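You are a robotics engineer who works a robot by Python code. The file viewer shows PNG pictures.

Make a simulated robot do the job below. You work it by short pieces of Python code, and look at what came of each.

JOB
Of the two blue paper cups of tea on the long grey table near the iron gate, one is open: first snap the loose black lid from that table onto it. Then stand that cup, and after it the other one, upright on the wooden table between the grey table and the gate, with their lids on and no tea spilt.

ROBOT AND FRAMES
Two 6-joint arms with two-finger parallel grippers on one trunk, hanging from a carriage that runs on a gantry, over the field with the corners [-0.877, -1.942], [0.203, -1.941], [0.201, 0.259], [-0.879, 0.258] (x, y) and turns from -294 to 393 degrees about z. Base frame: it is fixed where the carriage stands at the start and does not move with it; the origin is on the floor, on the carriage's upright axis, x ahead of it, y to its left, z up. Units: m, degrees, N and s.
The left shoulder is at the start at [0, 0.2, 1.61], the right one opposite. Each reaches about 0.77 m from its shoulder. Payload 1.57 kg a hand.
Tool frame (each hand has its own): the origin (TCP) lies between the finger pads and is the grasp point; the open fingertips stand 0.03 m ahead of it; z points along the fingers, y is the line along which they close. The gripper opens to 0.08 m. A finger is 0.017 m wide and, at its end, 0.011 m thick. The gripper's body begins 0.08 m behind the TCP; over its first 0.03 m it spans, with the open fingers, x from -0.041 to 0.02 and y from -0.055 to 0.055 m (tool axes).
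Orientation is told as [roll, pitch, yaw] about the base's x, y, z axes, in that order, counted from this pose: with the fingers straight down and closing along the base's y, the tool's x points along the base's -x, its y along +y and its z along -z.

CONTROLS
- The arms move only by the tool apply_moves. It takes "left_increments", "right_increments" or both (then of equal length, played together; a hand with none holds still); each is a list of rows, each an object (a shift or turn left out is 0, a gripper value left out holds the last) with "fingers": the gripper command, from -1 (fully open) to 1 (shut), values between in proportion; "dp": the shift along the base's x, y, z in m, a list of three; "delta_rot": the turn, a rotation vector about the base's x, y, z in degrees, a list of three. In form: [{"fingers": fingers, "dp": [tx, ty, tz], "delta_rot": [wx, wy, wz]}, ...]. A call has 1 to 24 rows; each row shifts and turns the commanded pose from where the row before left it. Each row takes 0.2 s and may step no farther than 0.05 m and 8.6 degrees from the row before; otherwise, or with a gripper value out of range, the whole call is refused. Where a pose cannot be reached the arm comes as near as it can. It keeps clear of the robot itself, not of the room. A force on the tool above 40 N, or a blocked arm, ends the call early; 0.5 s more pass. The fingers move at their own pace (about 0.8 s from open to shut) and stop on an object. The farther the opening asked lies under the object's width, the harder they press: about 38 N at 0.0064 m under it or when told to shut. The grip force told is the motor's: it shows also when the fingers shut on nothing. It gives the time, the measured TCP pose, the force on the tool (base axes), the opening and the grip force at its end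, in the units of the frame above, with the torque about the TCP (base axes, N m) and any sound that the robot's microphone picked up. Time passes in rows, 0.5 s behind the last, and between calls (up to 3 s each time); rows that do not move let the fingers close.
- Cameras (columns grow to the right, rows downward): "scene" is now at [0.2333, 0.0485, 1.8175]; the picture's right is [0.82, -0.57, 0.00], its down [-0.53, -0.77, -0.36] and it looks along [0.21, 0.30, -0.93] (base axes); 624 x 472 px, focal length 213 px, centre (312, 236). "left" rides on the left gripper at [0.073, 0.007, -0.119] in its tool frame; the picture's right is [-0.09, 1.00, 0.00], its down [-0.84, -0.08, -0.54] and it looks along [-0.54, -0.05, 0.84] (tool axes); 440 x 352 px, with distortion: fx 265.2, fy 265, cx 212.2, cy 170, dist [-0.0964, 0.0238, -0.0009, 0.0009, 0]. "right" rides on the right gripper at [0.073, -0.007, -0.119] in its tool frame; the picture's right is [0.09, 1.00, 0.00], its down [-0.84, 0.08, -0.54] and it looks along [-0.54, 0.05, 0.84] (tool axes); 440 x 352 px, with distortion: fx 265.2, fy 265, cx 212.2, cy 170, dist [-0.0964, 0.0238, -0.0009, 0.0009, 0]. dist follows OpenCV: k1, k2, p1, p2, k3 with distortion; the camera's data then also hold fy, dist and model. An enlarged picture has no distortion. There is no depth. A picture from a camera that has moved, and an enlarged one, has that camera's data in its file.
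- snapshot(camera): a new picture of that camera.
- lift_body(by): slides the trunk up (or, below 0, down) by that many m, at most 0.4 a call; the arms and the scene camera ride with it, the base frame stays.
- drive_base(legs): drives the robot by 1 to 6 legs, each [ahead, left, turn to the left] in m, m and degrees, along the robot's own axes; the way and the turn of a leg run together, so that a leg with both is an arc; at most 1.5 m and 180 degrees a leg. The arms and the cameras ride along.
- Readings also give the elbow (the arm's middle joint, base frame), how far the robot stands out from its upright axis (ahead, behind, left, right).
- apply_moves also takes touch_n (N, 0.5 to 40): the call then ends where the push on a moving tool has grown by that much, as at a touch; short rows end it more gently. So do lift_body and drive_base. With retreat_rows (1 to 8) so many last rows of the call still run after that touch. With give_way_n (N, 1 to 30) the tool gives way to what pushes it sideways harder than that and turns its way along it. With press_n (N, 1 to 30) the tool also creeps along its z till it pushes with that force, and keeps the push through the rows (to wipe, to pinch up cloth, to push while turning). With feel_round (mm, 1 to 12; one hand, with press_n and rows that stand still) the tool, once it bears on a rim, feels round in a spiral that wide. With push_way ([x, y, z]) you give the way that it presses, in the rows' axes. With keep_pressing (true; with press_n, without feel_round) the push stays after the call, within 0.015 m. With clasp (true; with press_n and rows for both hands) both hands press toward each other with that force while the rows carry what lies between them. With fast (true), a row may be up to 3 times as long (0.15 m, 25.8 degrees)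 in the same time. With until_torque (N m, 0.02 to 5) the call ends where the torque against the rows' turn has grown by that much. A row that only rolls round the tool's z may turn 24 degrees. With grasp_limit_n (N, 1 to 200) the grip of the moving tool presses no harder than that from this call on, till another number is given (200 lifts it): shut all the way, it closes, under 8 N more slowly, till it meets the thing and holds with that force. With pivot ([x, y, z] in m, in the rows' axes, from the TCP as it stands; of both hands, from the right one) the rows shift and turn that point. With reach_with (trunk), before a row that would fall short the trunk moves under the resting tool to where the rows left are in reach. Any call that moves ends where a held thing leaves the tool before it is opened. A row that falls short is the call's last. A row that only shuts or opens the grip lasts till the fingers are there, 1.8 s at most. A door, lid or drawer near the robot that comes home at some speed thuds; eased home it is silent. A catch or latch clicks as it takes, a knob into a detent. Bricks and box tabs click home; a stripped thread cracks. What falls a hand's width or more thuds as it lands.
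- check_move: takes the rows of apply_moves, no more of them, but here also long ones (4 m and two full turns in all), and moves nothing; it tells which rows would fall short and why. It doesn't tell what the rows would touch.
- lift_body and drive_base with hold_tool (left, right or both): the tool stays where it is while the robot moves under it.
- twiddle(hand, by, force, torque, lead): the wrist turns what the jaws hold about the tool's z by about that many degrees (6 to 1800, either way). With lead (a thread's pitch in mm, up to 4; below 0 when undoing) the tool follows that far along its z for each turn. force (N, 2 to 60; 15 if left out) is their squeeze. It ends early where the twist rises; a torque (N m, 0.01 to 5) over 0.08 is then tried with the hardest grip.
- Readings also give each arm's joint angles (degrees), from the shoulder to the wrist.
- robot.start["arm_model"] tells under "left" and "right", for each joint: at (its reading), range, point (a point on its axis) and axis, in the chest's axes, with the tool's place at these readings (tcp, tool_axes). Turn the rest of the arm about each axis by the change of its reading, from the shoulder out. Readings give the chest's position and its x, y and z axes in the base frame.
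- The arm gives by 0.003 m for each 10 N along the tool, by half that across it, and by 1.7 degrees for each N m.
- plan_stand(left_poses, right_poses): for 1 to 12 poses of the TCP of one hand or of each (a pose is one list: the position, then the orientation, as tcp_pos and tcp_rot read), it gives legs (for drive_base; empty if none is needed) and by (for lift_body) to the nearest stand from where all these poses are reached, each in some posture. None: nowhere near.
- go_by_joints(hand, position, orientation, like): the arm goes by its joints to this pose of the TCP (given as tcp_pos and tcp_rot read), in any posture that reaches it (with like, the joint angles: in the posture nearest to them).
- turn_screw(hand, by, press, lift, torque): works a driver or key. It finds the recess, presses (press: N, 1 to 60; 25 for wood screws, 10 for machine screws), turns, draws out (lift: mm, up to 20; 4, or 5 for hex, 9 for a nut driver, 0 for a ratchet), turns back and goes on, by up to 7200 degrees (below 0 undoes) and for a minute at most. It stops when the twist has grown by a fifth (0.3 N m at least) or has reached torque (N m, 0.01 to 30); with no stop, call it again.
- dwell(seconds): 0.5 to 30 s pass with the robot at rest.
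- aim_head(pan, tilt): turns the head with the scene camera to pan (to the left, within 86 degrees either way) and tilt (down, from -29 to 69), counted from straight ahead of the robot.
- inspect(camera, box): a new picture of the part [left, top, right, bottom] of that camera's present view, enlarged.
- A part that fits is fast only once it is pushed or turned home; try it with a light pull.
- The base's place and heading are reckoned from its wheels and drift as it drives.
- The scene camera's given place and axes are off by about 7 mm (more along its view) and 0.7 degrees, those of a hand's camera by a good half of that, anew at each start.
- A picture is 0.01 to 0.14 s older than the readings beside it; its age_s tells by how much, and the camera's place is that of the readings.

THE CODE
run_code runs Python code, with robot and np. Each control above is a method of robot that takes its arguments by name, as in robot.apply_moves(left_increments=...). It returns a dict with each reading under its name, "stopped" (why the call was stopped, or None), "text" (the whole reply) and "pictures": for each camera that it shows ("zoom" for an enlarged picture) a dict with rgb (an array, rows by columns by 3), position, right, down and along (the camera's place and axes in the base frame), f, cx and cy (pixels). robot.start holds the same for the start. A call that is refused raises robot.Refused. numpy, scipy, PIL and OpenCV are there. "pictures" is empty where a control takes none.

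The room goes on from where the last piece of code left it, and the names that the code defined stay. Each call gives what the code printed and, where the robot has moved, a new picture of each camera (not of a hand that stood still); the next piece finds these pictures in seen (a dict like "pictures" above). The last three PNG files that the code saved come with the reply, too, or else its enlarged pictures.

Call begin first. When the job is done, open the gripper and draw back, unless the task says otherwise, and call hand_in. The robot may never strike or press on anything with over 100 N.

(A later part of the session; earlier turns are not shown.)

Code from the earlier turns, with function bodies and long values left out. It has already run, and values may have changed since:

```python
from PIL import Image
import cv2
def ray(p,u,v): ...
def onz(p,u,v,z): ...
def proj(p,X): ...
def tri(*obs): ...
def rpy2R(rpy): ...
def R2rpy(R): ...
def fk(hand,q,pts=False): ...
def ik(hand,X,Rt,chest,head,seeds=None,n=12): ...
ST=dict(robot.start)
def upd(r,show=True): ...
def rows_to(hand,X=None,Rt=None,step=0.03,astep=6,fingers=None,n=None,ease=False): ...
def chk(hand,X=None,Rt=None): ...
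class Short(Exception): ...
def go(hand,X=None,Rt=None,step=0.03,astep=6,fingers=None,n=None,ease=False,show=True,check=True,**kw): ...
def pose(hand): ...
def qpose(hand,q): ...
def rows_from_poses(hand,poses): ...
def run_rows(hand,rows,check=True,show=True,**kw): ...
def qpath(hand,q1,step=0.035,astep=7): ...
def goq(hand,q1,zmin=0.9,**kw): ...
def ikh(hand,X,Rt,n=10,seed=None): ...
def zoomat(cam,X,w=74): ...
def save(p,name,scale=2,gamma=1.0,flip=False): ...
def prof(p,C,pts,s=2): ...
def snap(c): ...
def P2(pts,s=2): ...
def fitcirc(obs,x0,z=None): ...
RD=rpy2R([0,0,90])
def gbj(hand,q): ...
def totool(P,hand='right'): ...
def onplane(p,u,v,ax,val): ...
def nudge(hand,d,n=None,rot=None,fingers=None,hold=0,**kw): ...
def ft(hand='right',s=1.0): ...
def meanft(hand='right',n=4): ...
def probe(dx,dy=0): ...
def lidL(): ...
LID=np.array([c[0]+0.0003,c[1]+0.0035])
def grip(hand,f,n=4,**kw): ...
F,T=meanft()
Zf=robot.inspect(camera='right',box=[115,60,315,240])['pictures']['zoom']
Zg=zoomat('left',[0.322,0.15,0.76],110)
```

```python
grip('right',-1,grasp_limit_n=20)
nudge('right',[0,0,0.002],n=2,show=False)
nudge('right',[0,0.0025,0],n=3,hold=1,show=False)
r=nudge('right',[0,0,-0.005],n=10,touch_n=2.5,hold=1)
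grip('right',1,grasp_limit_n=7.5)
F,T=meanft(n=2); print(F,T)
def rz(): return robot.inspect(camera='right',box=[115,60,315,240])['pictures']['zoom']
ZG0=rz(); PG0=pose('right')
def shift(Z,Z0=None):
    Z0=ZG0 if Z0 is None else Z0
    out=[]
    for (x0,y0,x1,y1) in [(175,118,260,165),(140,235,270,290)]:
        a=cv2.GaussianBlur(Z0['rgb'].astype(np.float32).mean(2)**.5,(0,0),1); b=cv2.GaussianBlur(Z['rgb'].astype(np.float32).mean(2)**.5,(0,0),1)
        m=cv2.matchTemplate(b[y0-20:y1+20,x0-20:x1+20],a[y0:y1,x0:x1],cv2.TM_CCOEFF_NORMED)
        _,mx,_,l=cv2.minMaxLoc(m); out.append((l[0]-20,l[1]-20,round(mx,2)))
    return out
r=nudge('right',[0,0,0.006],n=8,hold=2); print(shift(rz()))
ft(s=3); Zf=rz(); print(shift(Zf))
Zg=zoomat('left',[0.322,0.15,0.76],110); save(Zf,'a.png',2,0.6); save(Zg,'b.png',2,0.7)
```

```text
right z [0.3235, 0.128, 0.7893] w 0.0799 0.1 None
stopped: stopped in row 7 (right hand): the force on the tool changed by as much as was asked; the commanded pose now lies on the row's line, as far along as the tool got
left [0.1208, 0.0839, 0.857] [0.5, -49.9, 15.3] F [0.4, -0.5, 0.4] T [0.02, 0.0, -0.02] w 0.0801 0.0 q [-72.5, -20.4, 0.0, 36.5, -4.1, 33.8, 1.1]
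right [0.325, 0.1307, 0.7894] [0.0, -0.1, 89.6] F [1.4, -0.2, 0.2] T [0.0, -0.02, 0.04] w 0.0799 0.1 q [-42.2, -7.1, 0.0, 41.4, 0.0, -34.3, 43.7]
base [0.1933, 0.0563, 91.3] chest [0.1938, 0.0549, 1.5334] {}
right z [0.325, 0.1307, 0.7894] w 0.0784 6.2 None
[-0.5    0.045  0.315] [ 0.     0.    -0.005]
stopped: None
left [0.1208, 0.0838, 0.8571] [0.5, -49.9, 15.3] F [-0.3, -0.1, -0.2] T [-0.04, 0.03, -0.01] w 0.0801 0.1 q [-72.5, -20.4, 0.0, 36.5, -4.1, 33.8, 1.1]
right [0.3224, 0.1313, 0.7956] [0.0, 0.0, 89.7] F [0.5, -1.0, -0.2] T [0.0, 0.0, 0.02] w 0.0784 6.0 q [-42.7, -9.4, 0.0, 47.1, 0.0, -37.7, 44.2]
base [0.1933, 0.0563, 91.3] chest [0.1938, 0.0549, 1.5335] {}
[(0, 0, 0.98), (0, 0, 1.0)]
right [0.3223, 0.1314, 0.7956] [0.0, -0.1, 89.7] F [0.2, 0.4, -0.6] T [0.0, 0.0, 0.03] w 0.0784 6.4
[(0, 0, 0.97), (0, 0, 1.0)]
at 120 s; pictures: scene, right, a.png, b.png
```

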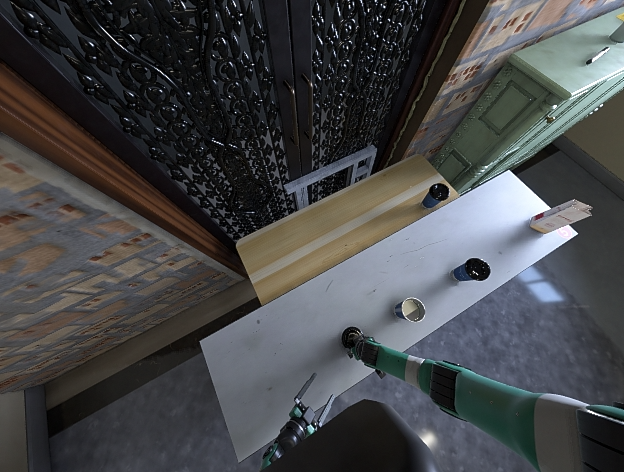

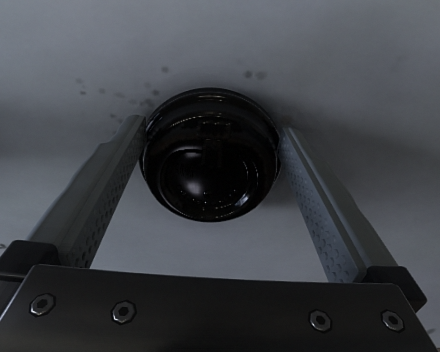

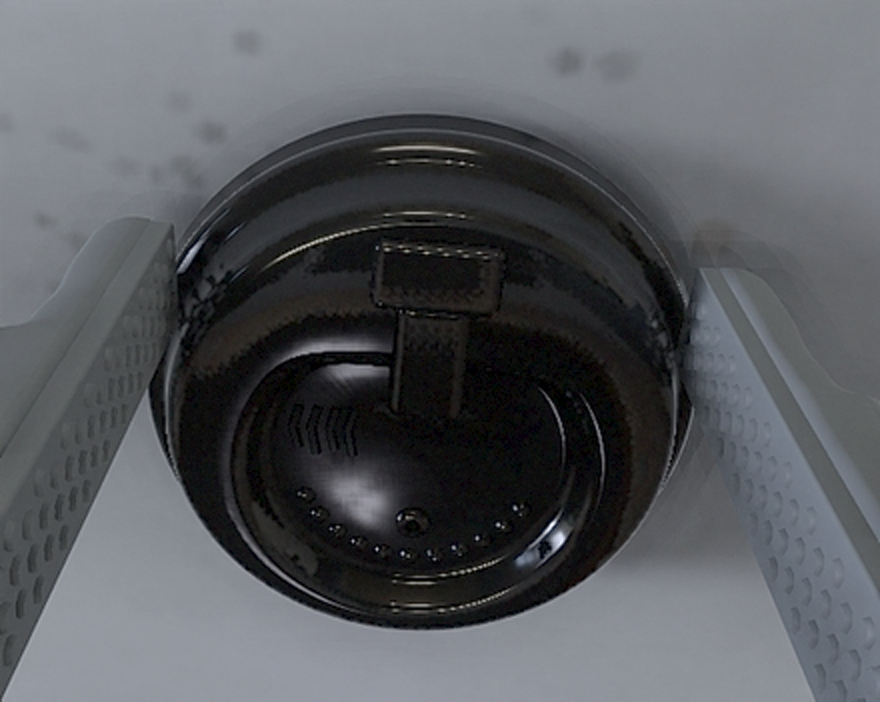

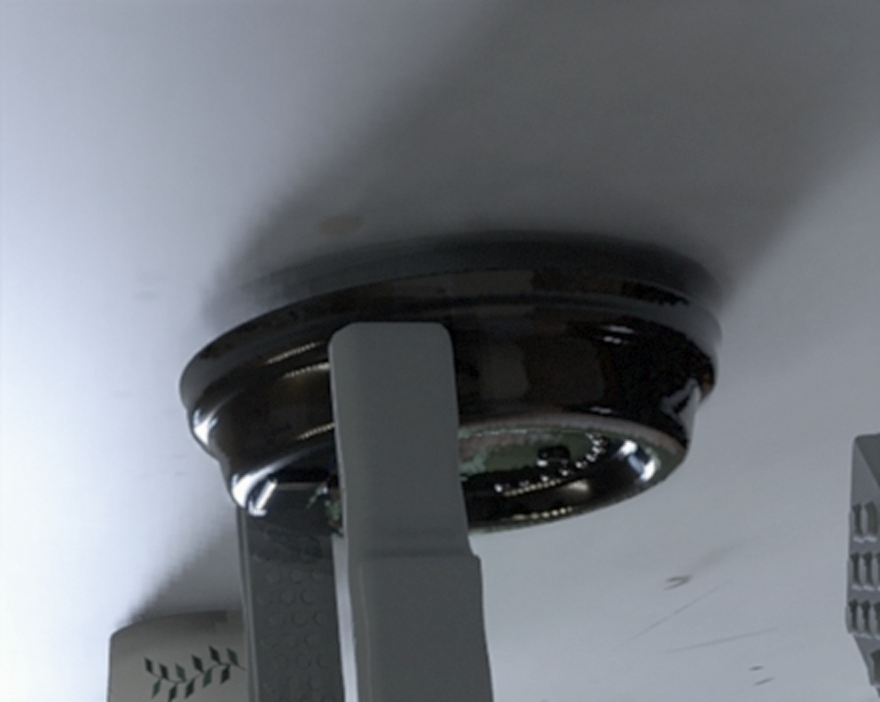

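```python
rows=[{'dp':d} for d in ([0,0.012,0],[0,0,0],[0,-0.012,0],[0,0,0],[0.012,0,0],[0,0,0],[-0.012,0,0],[0,0,0],[0,0,0.008],[0,0,0],[0,0,-0.008],[0,0,0],[0,0,0])]
r=run_rows('right',rows); print(shift(rz()))
r=upd(robot.lift_body(by=0.008,touch_n=8)); print(shift(rz()))
ft(s=3); print(shift(rz()))
```

```text
stopped: None
left [0.1207, 0.0839, 0.8571] [0.5, -49.9, 15.3] F [0.1, 1.1, 0.5] T [0.01, -0.01, 0.01] w 0.0801 0.0 q [-72.5, -20.4, 0.0, 36.5, -4.1, 33.8, 1.1]
right [0.322, 0.1304, 0.7965] [0.0, -0.1, 89.6] F [0.0, 0.6, -0.2] T [-0.02, 0.06, -0.02] w 0.0784 6.1 q [-42.8, -9.2, 0.0, 46.6, 0.0, -37.4, 44.3]
base [0.1933, 0.0563, 91.3] chest [0.1938, 0.0549, 1.5335] {}
[(0, 0, 0.96), (0, 0, 0.99)]
stopped: None
left [0.1203, 0.0823, 0.8654] [0.5, -49.9, 15.3] F [-0.2, -0.9, 0.2] T [0.01, 0.01, 0.03] w 0.0801 0.0 q [-72.4, -21.1, 0.0, 38.1, -4.3, 32.9, 1.2]
right [0.3234, 0.1308, 0.8031] [0.0, -0.1, 89.6] F [-0.4, -0.7, -0.8] T [0.02, 0.0, 0.0] w 0.0784 6.5 q [-42.7, -9.6, 0.0, 47.4, 0.0, -37.9, 44.2]
base [0.1933, 0.0563, 91.3] chest [0.1937, 0.0536, 1.5384] {}
[(0, 0, 0.95), (0, 0, 0.99)]
right [0.3234, 0.1309, 0.8031] [0.0, -0.1, 89.7] F [-0.4, 0.0, -0.6] T [-0.03, -0.02, 0.01] w 0.0784 5.6
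[(0, 0, 0.93), (0, 0, 0.99)]
at 127 s; pictures: scene, right, left, 202_zoom.png, 204_zoom.png, 206_zoom.png
```

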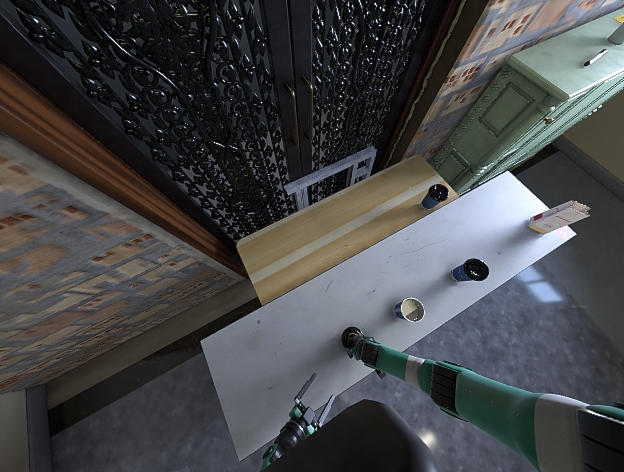

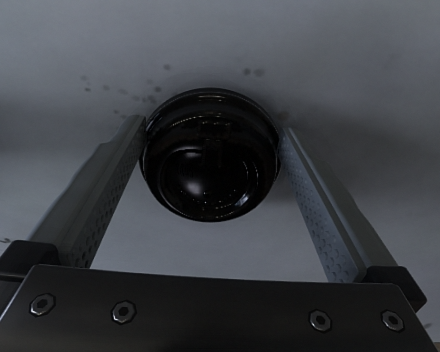

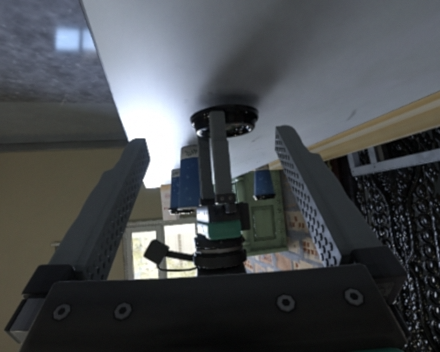

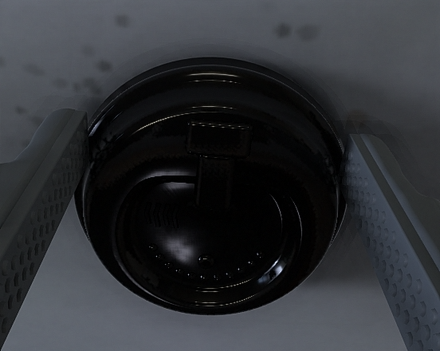

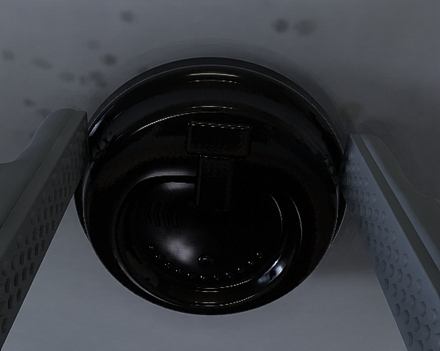

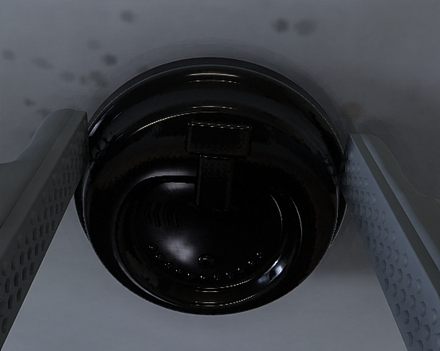

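```python
def held(tol=2):
    s=shift(rz()); 
    if ST['right_width']<0.077 or max(abs(s[1][0]),abs(s[1][1]))>tol: raise Short('lid moved %s w=%s'%(s,ST['right_width']))
    return s
for by in (0.02,0.035,0.036):
    r=upd(robot.lift_body(by=by,touch_n=8),False); assert r['stopped'] is None, r['stopped']
    print(ST['right_tcp_pos'],ST['chest position'],ST['trunk travel left (down, up)'],held())
r=go('right',[0.33,0.14,0.943],RD,step=0.004,ease=True); print(held())
Image.fromarray(rz()['rgb']).save('a.png')
```

```text
[0.3218, 0.1313, 0.8227] [0.192, 0.0549, 1.5585] [-0.559, 0.077] [(-1, 0, 0.91), (0, 0, 0.98)]
[0.3226, 0.1307, 0.8582] [0.1923, 0.0536, 1.5941] [-0.594, 0.042] [(-1, 0, 0.88), (0, 0, 0.95)]
[0.3233, 0.1294, 0.8942] [0.1928, 0.0533, 1.6297] [-0.63, 0.006] [(-1, 0, 0.85), (-1, 0, 0.89)]
stopped: None
left [0.1204, 0.0832, 0.9554] [0.4, -49.8, 15.2] F [0.2, 0.5, -0.2] T [0.0, 0.0, -0.02] w 0.0801 0.0 q [-72.4, -20.8, 0.0, 37.5, -4.2, 33.3, 1.2]
right [0.3298, 0.1411, 0.9433] [0.0, 0.0, 89.7] F [0.3, -0.7, -0.6] T [0.02, 0.01, -0.01] w 0.0783 5.4 q [-35.7, -19.0, 0.0, 73.2, 0.0, -54.3, 37.2]
base [0.1933, 0.0563, 91.3] chest [0.1928, 0.0534, 1.6297] {}
[(0, 1, 0.82), (0, 0, 0.84)]
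at 138 s; pictures: scene, right, left, a.png
```

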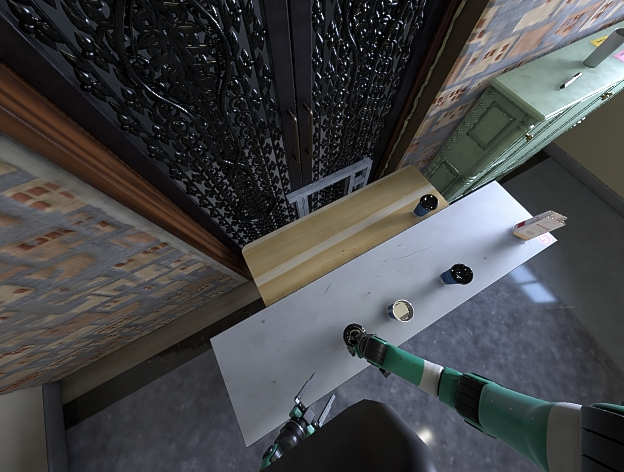

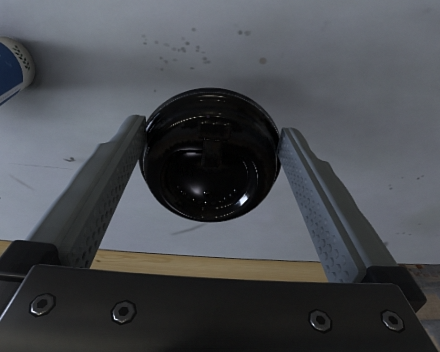

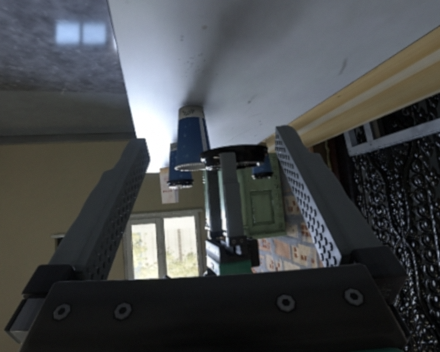

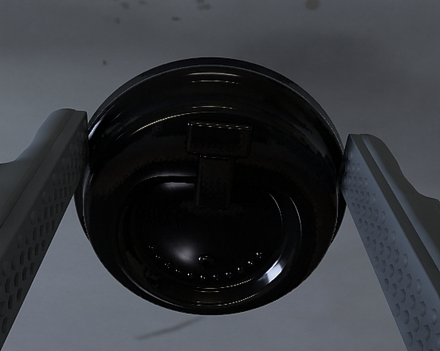

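```python
r=upd(robot.lift_body(by=0.005,touch_n=8),False); print(ST['chest position'],ST['right_tcp_pos'])
for z in (0.945,0.94,0.935,0.93,0.915):
    print(z,[q.round(0) for q in ikh('right',[0.567,0.125,z],RD,seed=[60,0,0,50,0,-50,-60],n=2)])
r=go('right',[0.39,0.15,0.94],RD,step=0.004,ease=True,show=False); print(held())
r=go('right',[0.455,0.14,0.938],RD,step=0.004,ease=True); print(held())
V7=snap('right')
Zh=robot.inspect(camera='right',box=[0,20,200,180])['pictures']['zoom']
save(Zh,'a.png',2,0.8)
Zg=zoomat('left',[0.56,0.15,0.88],80); save(Zg,'b.png',2,0.7)
```

```text
[0.193, 0.0539, 1.6362] [0.3284, 0.1421, 0.9473]
0.945 [array([ 70.,  -4.,   0.,  59.,   0., -55., -69.])]
0.94 [array([ 70.,  -3.,   0.,  56.,   0., -53., -69.])]
0.935 [array([ 70.,  -2.,   0.,  53.,   0., -52., -69.])]
0.93 [array([ 70.,  -1.,   0.,  50.,   0., -50., -69.])]
0.915 [array([ 70.,   4.,   0.,  39.,   0., -42., -69.])]
[(0, 1, 0.82), (0, 0, 0.66)]
stopped: None
left [0.121, 0.084, 0.9605] [0.4, -49.8, 15.2] F [-1.0, 0.4, 0.6] T [0.01, -0.02, 0.0] w 0.0801 0.1 q [-72.5, -20.5, 0.0, 36.7, -4.2, 33.7, 1.1]
right [0.454, 0.1404, 0.9398] [-0.3, 0.3, 90.3] F [0.6, 0.6, -0.1] T [0.02, 0.0, 0.0] w 0.0783 5.9 q [37.3, -17.6, 0.0, 69.0, -0.5, -51.4, -36.0]
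base [0.1933, 0.0563, 91.3] chest [0.193, 0.0539, 1.6361] {}
[(1, 1, 0.85), (0, 0, 0.53)]
at 149 s; pictures: scene, right, left, a.png, b.png
```

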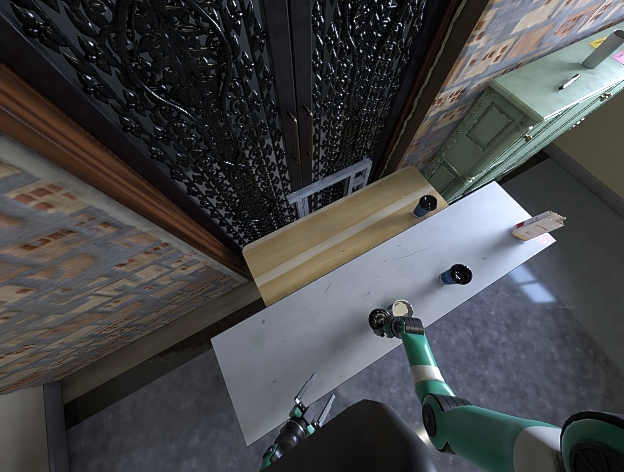

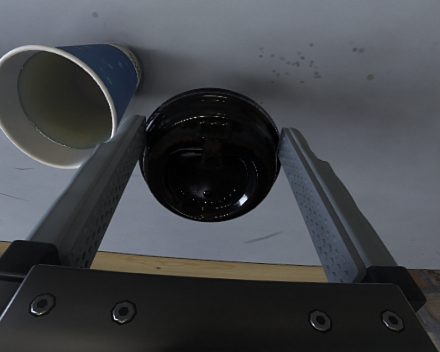

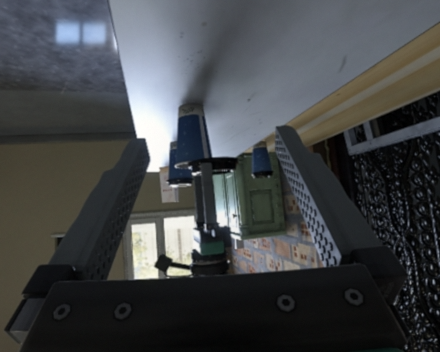

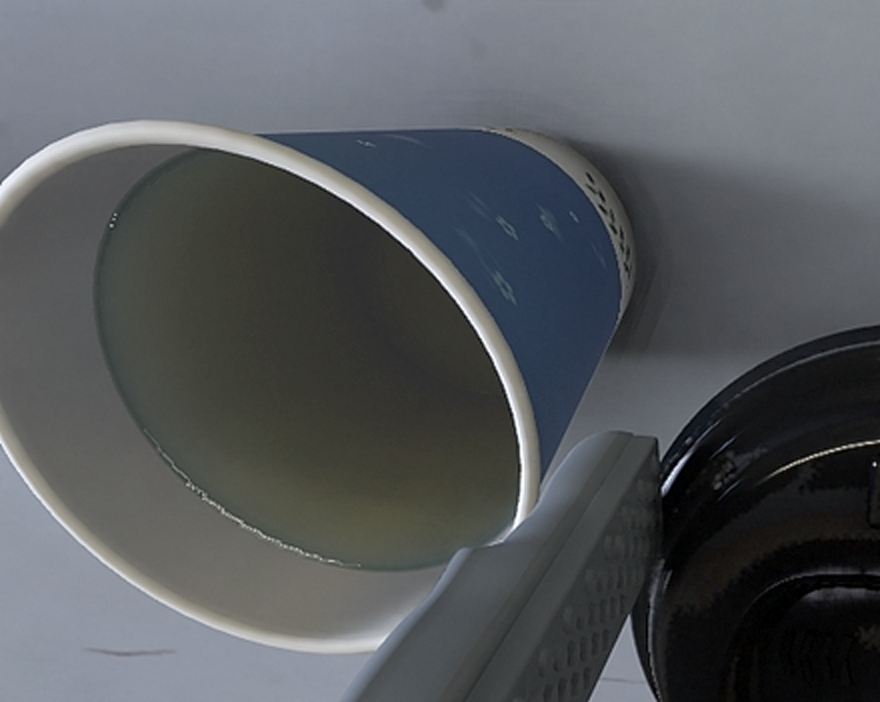

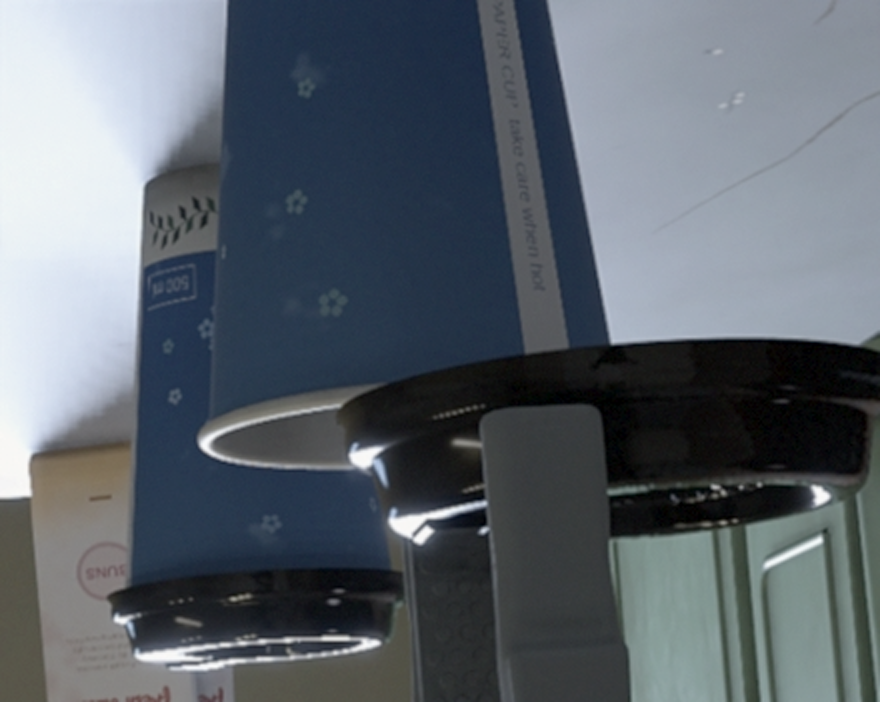

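```python
rim=P2([(0,186),(60,139),(140,121),(220,127),(300,152),(400,216),(470,291),(520,377),(540,470),(0,443),(60,526),(150,596),(240,637),(330,653)])
for z in (0.883,0.886,0.889,0.892): print(z,fitcirc([(Zh,rim)],[0.56,0.15,0.045,0.88],z))
Zl=robot.inspect(camera='right',box=[125,70,300,210])['pictures']['zoom']; save(Zl,'a.png',2,0.6)
print(Zh['position'],Zl['position'])
```

```text
0.883 (array([0.5715, 0.1455, 0.0472]), np.float64(0.0005))
0.886 (array([0.5696, 0.1442, 0.0464]), np.float64(0.0005))
0.889 (array([0.5678, 0.1429, 0.0456]), np.float64(0.0004))
0.892 (array([0.5659, 0.1416, 0.0448]), np.float64(0.0004))
[0.4621 0.069  1.0593] [0.4621 0.069  1.0593]
at 149 s; pictures: a.png
```

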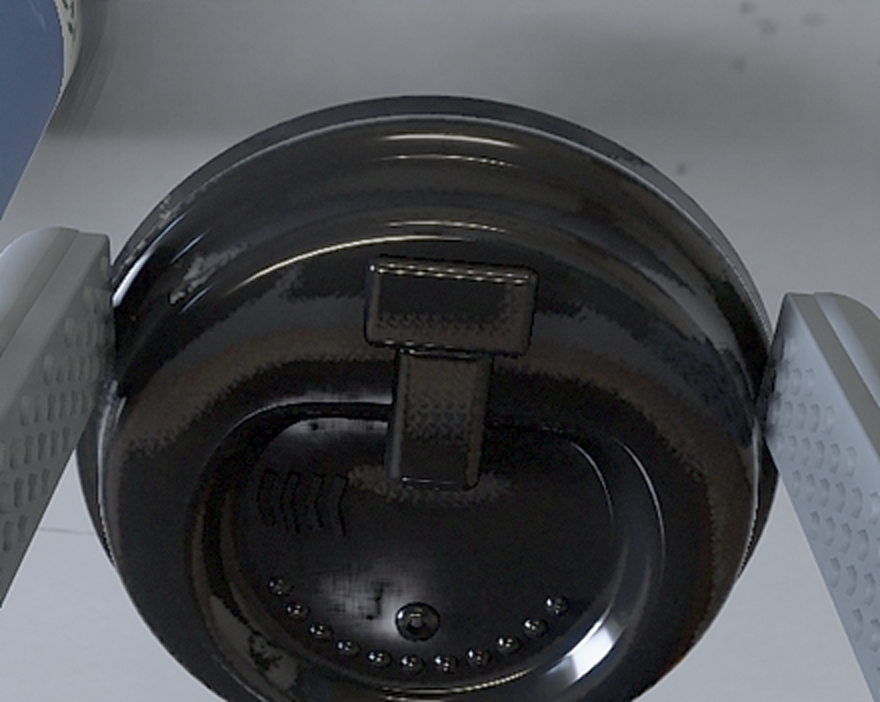

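```python
lb=P2([(112,268),(160,200),(230,146),(320,109),(430,95),(540,110),(630,147),(710,215),(770,312)])
for z in (0.90,0.906,0.909): print(z,fitcirc([(Zl,lb)],[0.45,0.16,0.047,0.88],z), ST['right_tcp_pos'])
r=go('right',[0.566,0.150,0.938],RD,step=0.004,ease=True); print(held())
Zh2=robot.inspect(camera='right',box=[115,25,315,185])['pictures']['zoom']
save(Zh2,'a.png',2,0.7)
Zg=zoomat('left',[0.567,0.155,0.89],80); save(Zg,'b.png',2,0.7)
```

```text
0.9 (array([0.4552, 0.1617, 0.0498]), np.float64(0.0002)) [0.454, 0.1404, 0.9398]
0.906 (array([0.4554, 0.1582, 0.048 ]), np.float64(0.0002)) [0.454, 0.1404, 0.9398]
0.909 (array([0.4556, 0.1565, 0.047 ]), np.float64(0.0001)) [0.454, 0.1404, 0.9398]
stopped: None
left [0.1211, 0.084, 0.9605] [0.4, -49.8, 15.2] F [-0.2, 0.6, 0.6] T [-0.01, -0.01, 0.0] w 0.0801 0.0 q [-72.5, -20.5, 0.0, 36.7, -4.2, 33.7, 1.1]
right [0.5684, 0.1481, 0.938] [0.2, -0.1, 89.8] F [0.5, 0.4, -0.1] T [-0.04, 0.01, 0.03] w 0.0785 5.1 q [64.0, -0.4, 0.0, 52.8, 0.2, -52.5, -62.6]
base [0.1933, 0.0563, 91.3] chest [0.1931, 0.0539, 1.6361] {}
[(0, 1, 0.89), (1, 0, 0.51)]
at 158 s; pictures: scene, right, a.png, b.png
```

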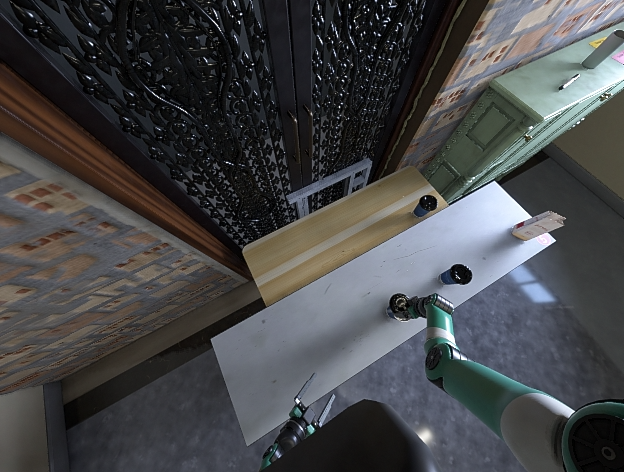

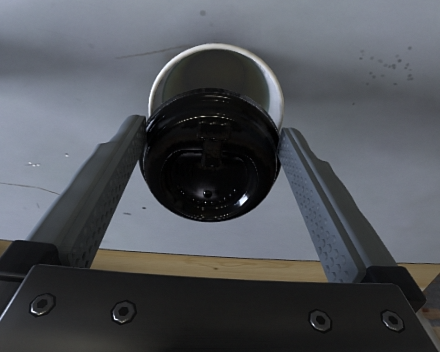

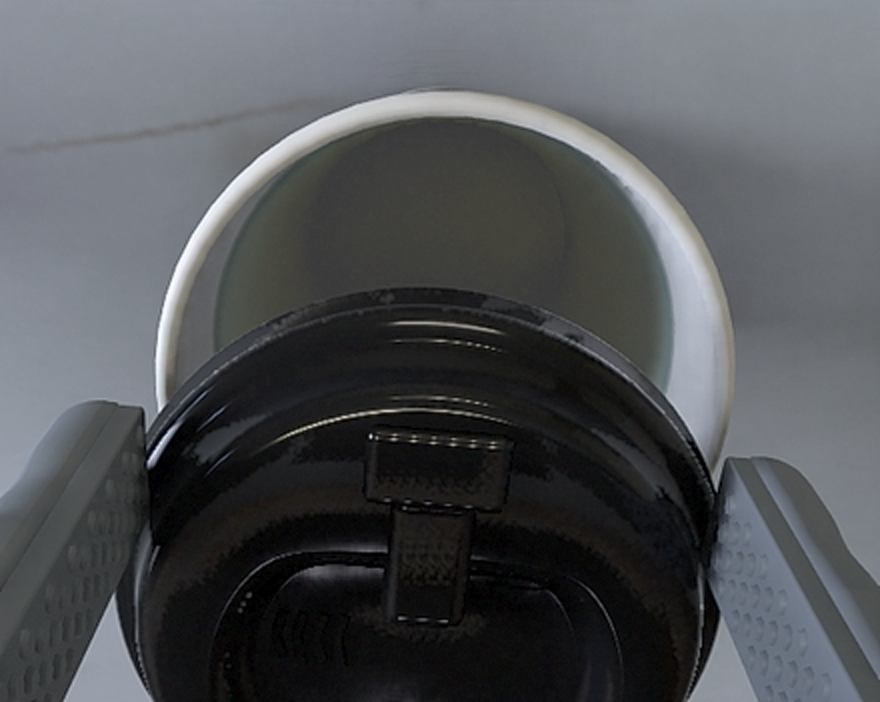

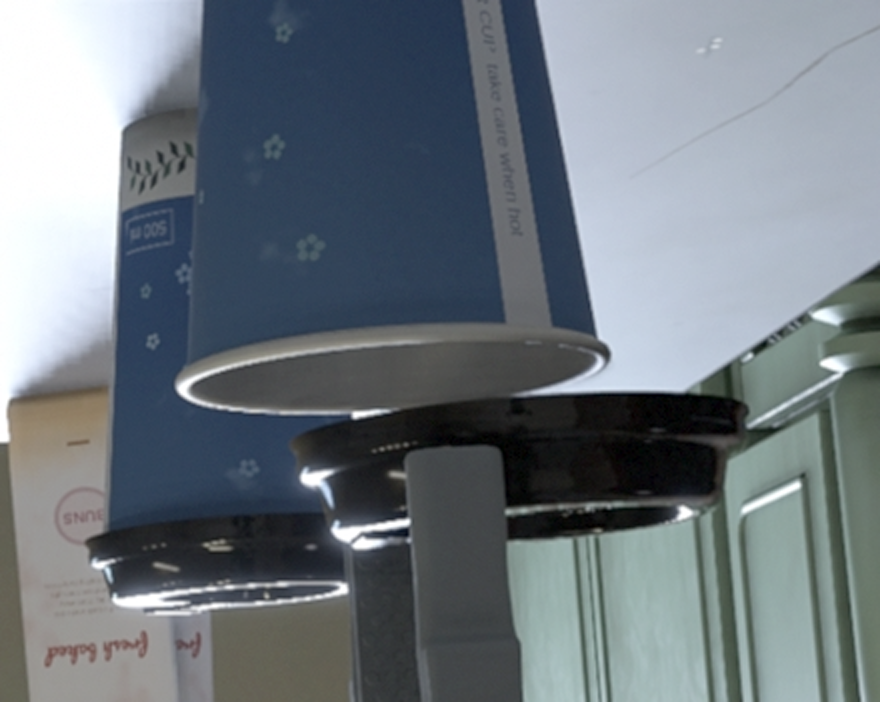

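```python
rim2=P2([(158,410),(156,350),(175,268),(220,195),(290,133),(370,99),(450,90),(540,104),(620,146),(685,213),(725,295),(735,370),(727,440)])
lb2=P2([(146,437),(200,372),(270,322),(350,294),(425,287),(510,299),(590,333),(660,392),(715,480)])
for z in (0.889,0.892): print('rim',z,fitcirc([(Zh2,rim2)],[0.56,0.15,0.045,0.88],z))
print('both',fitcirc([(Zh2,rim2),(Zh,rim)],[0.56,0.15,0.045,0.88]))
for z in (0.904,0.907): print('lid',z,fitcirc([(Zh2,lb2)],[0.56,0.17,0.047,0.88],z))
print(prof(Zg,[0.568,0.145],[(175,387),(611,355),(289,447),(749,408)]).round(4), Zg['position'])
```

```text
rim 0.889 (array([0.5663, 0.1409, 0.0452]), np.float64(0.0003))
rim 0.892 (array([0.5665, 0.1398, 0.0443]), np.float64(0.0003))
both (array([0.5664, 0.1413, 0.045 , 0.8916]), np.float64(0.0009))
lid 0.904 (array([0.5678, 0.1659, 0.0476]), np.float64(0.0003))
lid 0.907 (array([0.5679, 0.1641, 0.0466]), np.float64(0.0003))
[[-0.0456  0.8918]
 [ 0.0443  0.8912]
 [-0.0232  0.9058]
 [ 0.0721  0.9042]] [-0.0147  0.052   0.9822]
at 158 s; pictures: none, as the robot has not moved
```

```python
nudge('right',[-0.0014,-0.0248,0],n=10,show=False)
r=nudge('right',[0,0,-0.007],n=6,hold=2); print(held())
def views(X=[0.567,0.142,0.888]):
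    Zh=robot.inspect(camera='right',box=[120,55,310,207])['pictures']['zoom']
    save(Zh,'a.png',2,0.6)
    Zg=zoomat('left',X,74); save(Zg,'b.png',2,0.6)
    return Zh,Zg
Zh3,Zg3=views()
```

```text
stopped: None
left [0.1211, 0.084, 0.9605] [0.4, -49.8, 15.2] F [-1.3, -0.3, -0.4] T [-0.01, -0.01, 0.03] w 0.0801 0.0 q [-72.5, -20.5, 0.0, 36.7, -4.2, 33.7, 1.1]
right [0.5664, 0.1244, 0.9294] [0.1, -0.1, 89.8] F [0.5, 0.3, 0.8] T [0.01, 0.02, -0.03] w 0.0785 5.3 q [70.6, -1.0, 0.0, 50.7, 0.2, -49.8, -69.3]
base [0.1933, 0.0563, 91.3] chest [0.193, 0.0539, 1.6361] {}
[(-1, 1, 0.86), (1, 0, 0.51)]
at 162 s; pictures: scene, right, a.png, b.png
```

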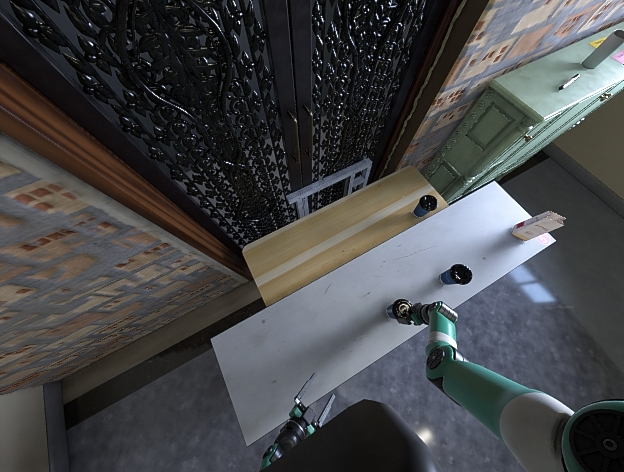

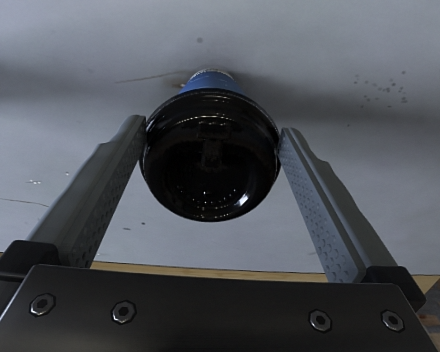

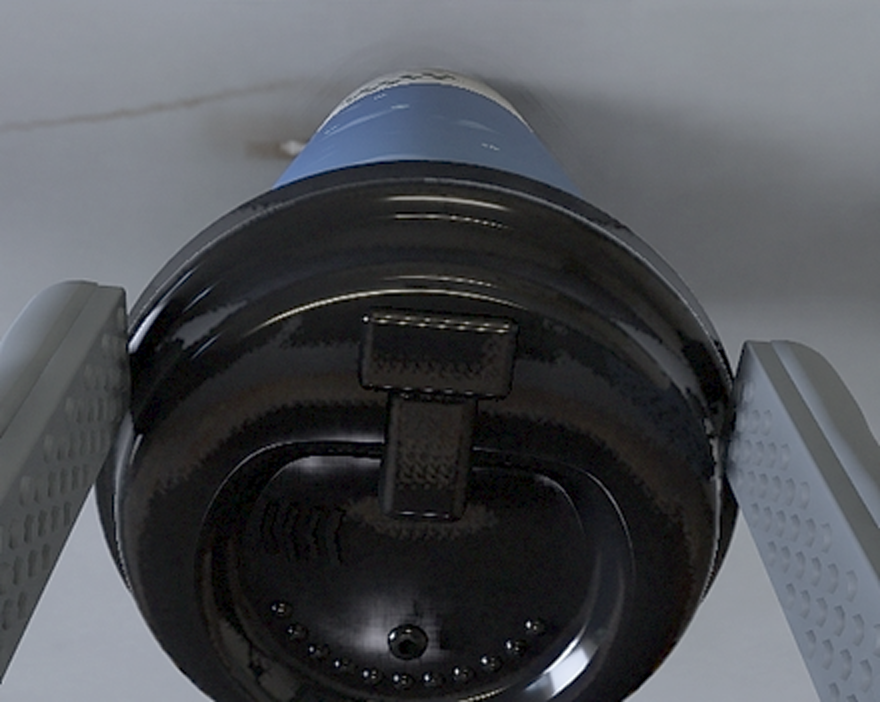

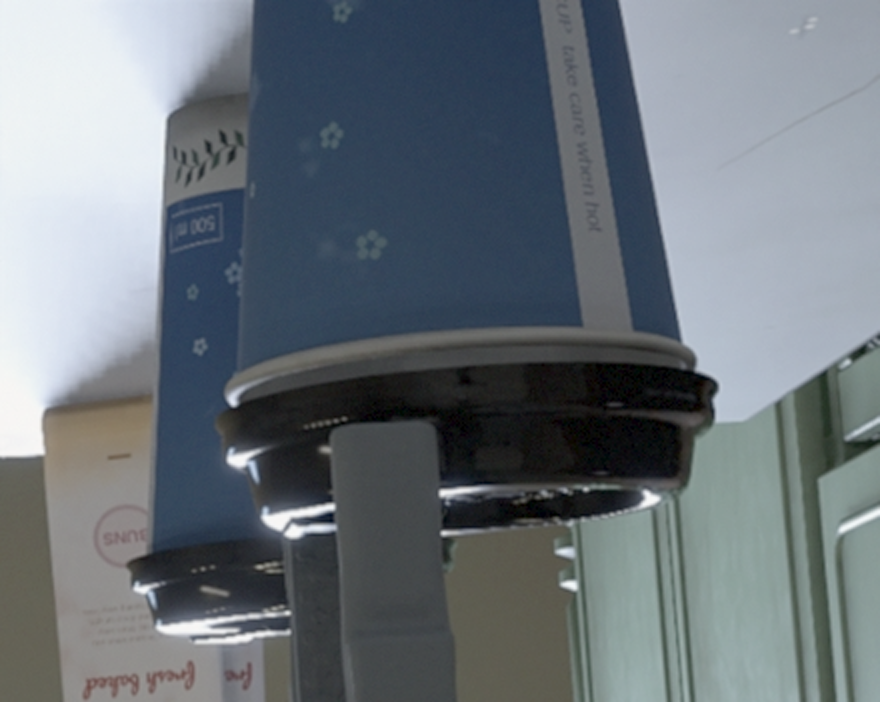

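```python
def tang(p,a,b):
    o,d1=ray(p,*a);_,d2=ray(p,*b); n=np.cross(d1,d2); return o,n/np.linalg.norm(n)
oL,nL=tang(Zh3,*P2([(272,189),(325,121)])); oR,nR=tang(Zh3,*P2([(580,196),(535,127)]))
if nL[0]<0:nL=-nL
if nR[0]>0:nR=-nR
for z in (0.76,0.80,0.84):
    xs=np.linspace(0.555,0.58,251); P=np.c_[xs,np.full(251,0.1404),np.full(251,z)]
    dL=-(P-oL)@nL; dR=-(P-oR)@nR; i=np.argmin(abs(dL-dR)); print(z,xs[i],dL[i])
lb3=P2([(127,315),(185,247),(272,190),(350,166),(430,160),(510,170),(582,198),(665,265),(735,372)])
print('lid',fitcirc([(Zh3,lb3)],[0.56,0.15,0.047,0.88],0.897))
print(prof(Zg3,[0.567,0.143],[(224,393),(696,358),(216,424),(719,387)]).round(4))
```

```text
0.76 0.5654 0.02954840197364039
0.8 0.5660000000000001 0.03293179304328669
0.84 0.5666 0.036315184112933066
lid (array([0.5671, 0.1422, 0.0477]), np.float64(0.0005))
[[-0.0437  0.8915]
 [ 0.0459  0.8907]
 [-0.0455  0.8973]
 [ 0.0499  0.8966]]
at 162 s; pictures: none, as the robot has not moved
```

```python
nudge('right',[0,-0.001,0],n=1,hold=1,show=False)
r=nudge('right',[0,0,-0.012],n=20,touch_n=2.0)
print(r['text'][-400:])
F,T=meanft(n=2); print(F,T,shift(rz()))
Zh4,Zg4=views()
```

```text
stopped: stopped in row 19 (right hand): the force on the tool changed by as much as was asked; the commanded pose now lies on the row's line, as far along as the tool got
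left [0.1211, 0.0841, 0.9605] [0.4, -49.8, 15.2] F [0.0, -0.5, 0.1] T [-0.01, 0.01, 0.01] w 0.0801 0.0 q [-72.5, -20.5, 0.0, 36.7, -4.2, 33.7, 1.1]
right [0.5657, 0.1247, 0.9205] [0.1, -0.1, 89.8] F [0.9, 0.2, -0.8] T [0.01, -0.02, 0.0] w 0.0785 5.2 q [70.8, 1.3, 0.0, 44.3, 0.2, -45.7, -69.5]
base [0.1933, 0.0563, 91.3] chest [0.1931, 0.0539, 1.6361] {}
1]
robot x, y, heading: [0.1933, 0.0563, 91.3]
stands out: [0.291, 0.094, 0.336, 0.429]
chest position: [0.1931, 0.0539, 1.6361]
chest axes: [[-0.0227, 0.9997, 0.0], [-0.9997, -0.0227, 0.0], [0.0, 0.0, 1.0]]
head pan, tilt: [-30.0, 68.7]
stopped in row 19 (right hand): the force on the tool changed by as much as was asked; the commanded pose now lies on the row's line, as far along as the tool got
[ 0.215 -0.125  0.16 ] [-0.005 -0.005  0.01 ] [(0, 1, 0.87), (1, 0, 0.51)]
at 168 s; pictures: scene, right, a.png, b.png
```

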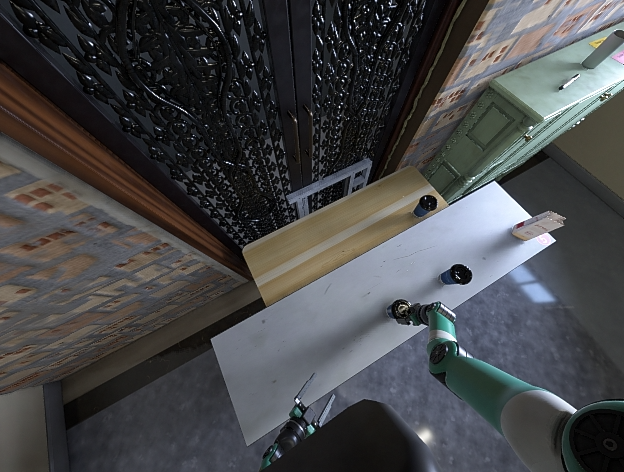

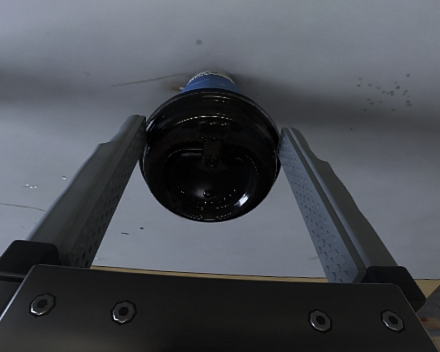

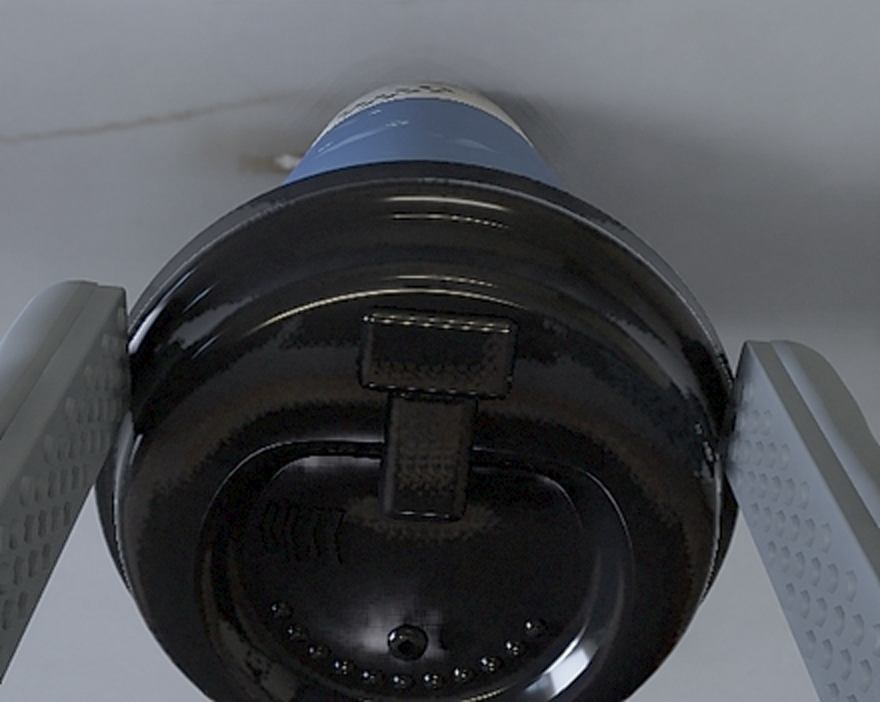

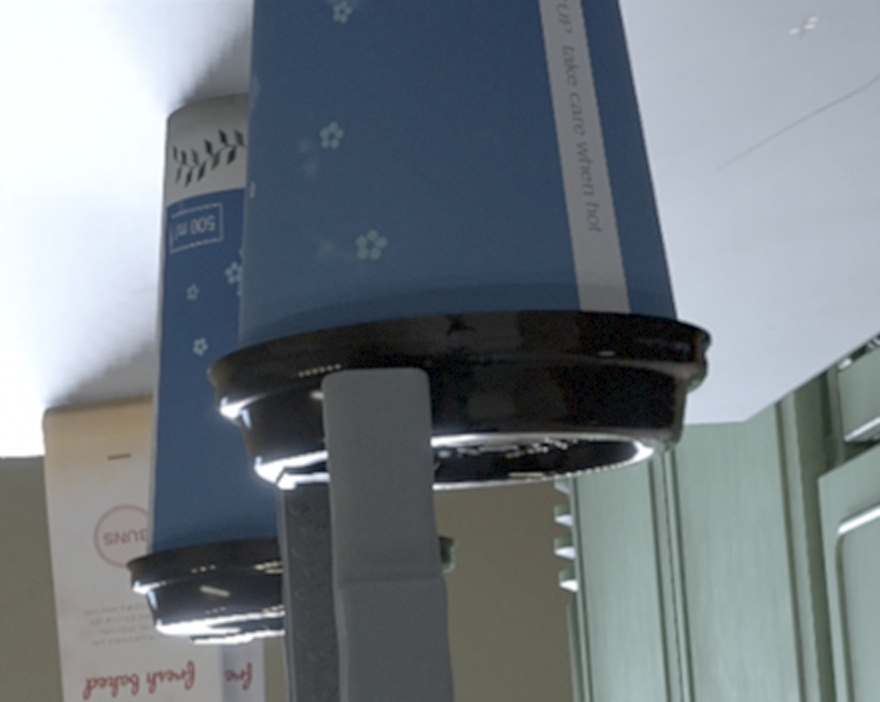

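```python
grip('right',-1,grasp_limit_n=20)
nudge('right',[0,-0.002,0.002],n=3,show=False)
r=nudge('right',[0,0,0.019],n=8,hold=1)
Zg5=zoomat('left',[0.567,0.142,0.888],74); save(Zg5,'b.png',2,0.6)
grip('right',0.1)
r=go('right',[0.5665,0.1468,0.940],RD,step=0.005)
Zh=robot.inspect(camera='right',box=[120,35,310,187])['pictures']['zoom']; save(Zh,'a.png',2,0.6)
Zg=zoomat('left',[0.567,0.142,0.888],74); save(Zg,'c.png',2,0.6)
```

```text
right z [0.5655, 0.1246, 0.9205] w 0.0785 5.0 None
stopped: None
left [0.121, 0.084, 0.9605] [0.4, -49.8, 15.2] F [0.5, 0.2, 0.2] T [0.02, 0.01, 0.01] w 0.0801 0.1 q [-72.5, -20.5, 0.0, 36.7, -4.2, 33.7, 1.1]
right [0.5661, 0.1195, 0.9422] [0.2, -0.1, 89.8] F [-0.2, -0.1, 0.2] T [-0.04, -0.04, -0.01] w 0.08 0.0 q [71.7, -3.8, 0.0, 58.0, 0.2, -54.4, -70.3]
base [0.1933, 0.0563, 91.3] chest [0.193, 0.0539, 1.6361] {}
right z [0.566, 0.1194, 0.9421] w 0.0361 0.1 None
stopped: None
left [0.121, 0.084, 0.9605] [0.4, -49.8, 15.2] F [-0.7, -0.2, 0.7] T [0.01, -0.02, -0.01] w 0.0801 0.1 q [-72.4, -20.5, 0.0, 36.7, -4.2, 33.7, 1.1]
right [0.5658, 0.1495, 0.9402] [0.2, 0.0, 89.8] F [0.8, -0.1, 0.3] T [0.02, 0.0, 0.0] w 0.0361 0.1 q [64.1, -1.0, 0.0, 54.1, 0.1, -53.2, -62.7]
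base [0.1933, 0.0563, 91.3] chest [0.193, 0.0539, 1.6361] {}
at 177 s; pictures: scene, right, b.png, a.png, c.png
```

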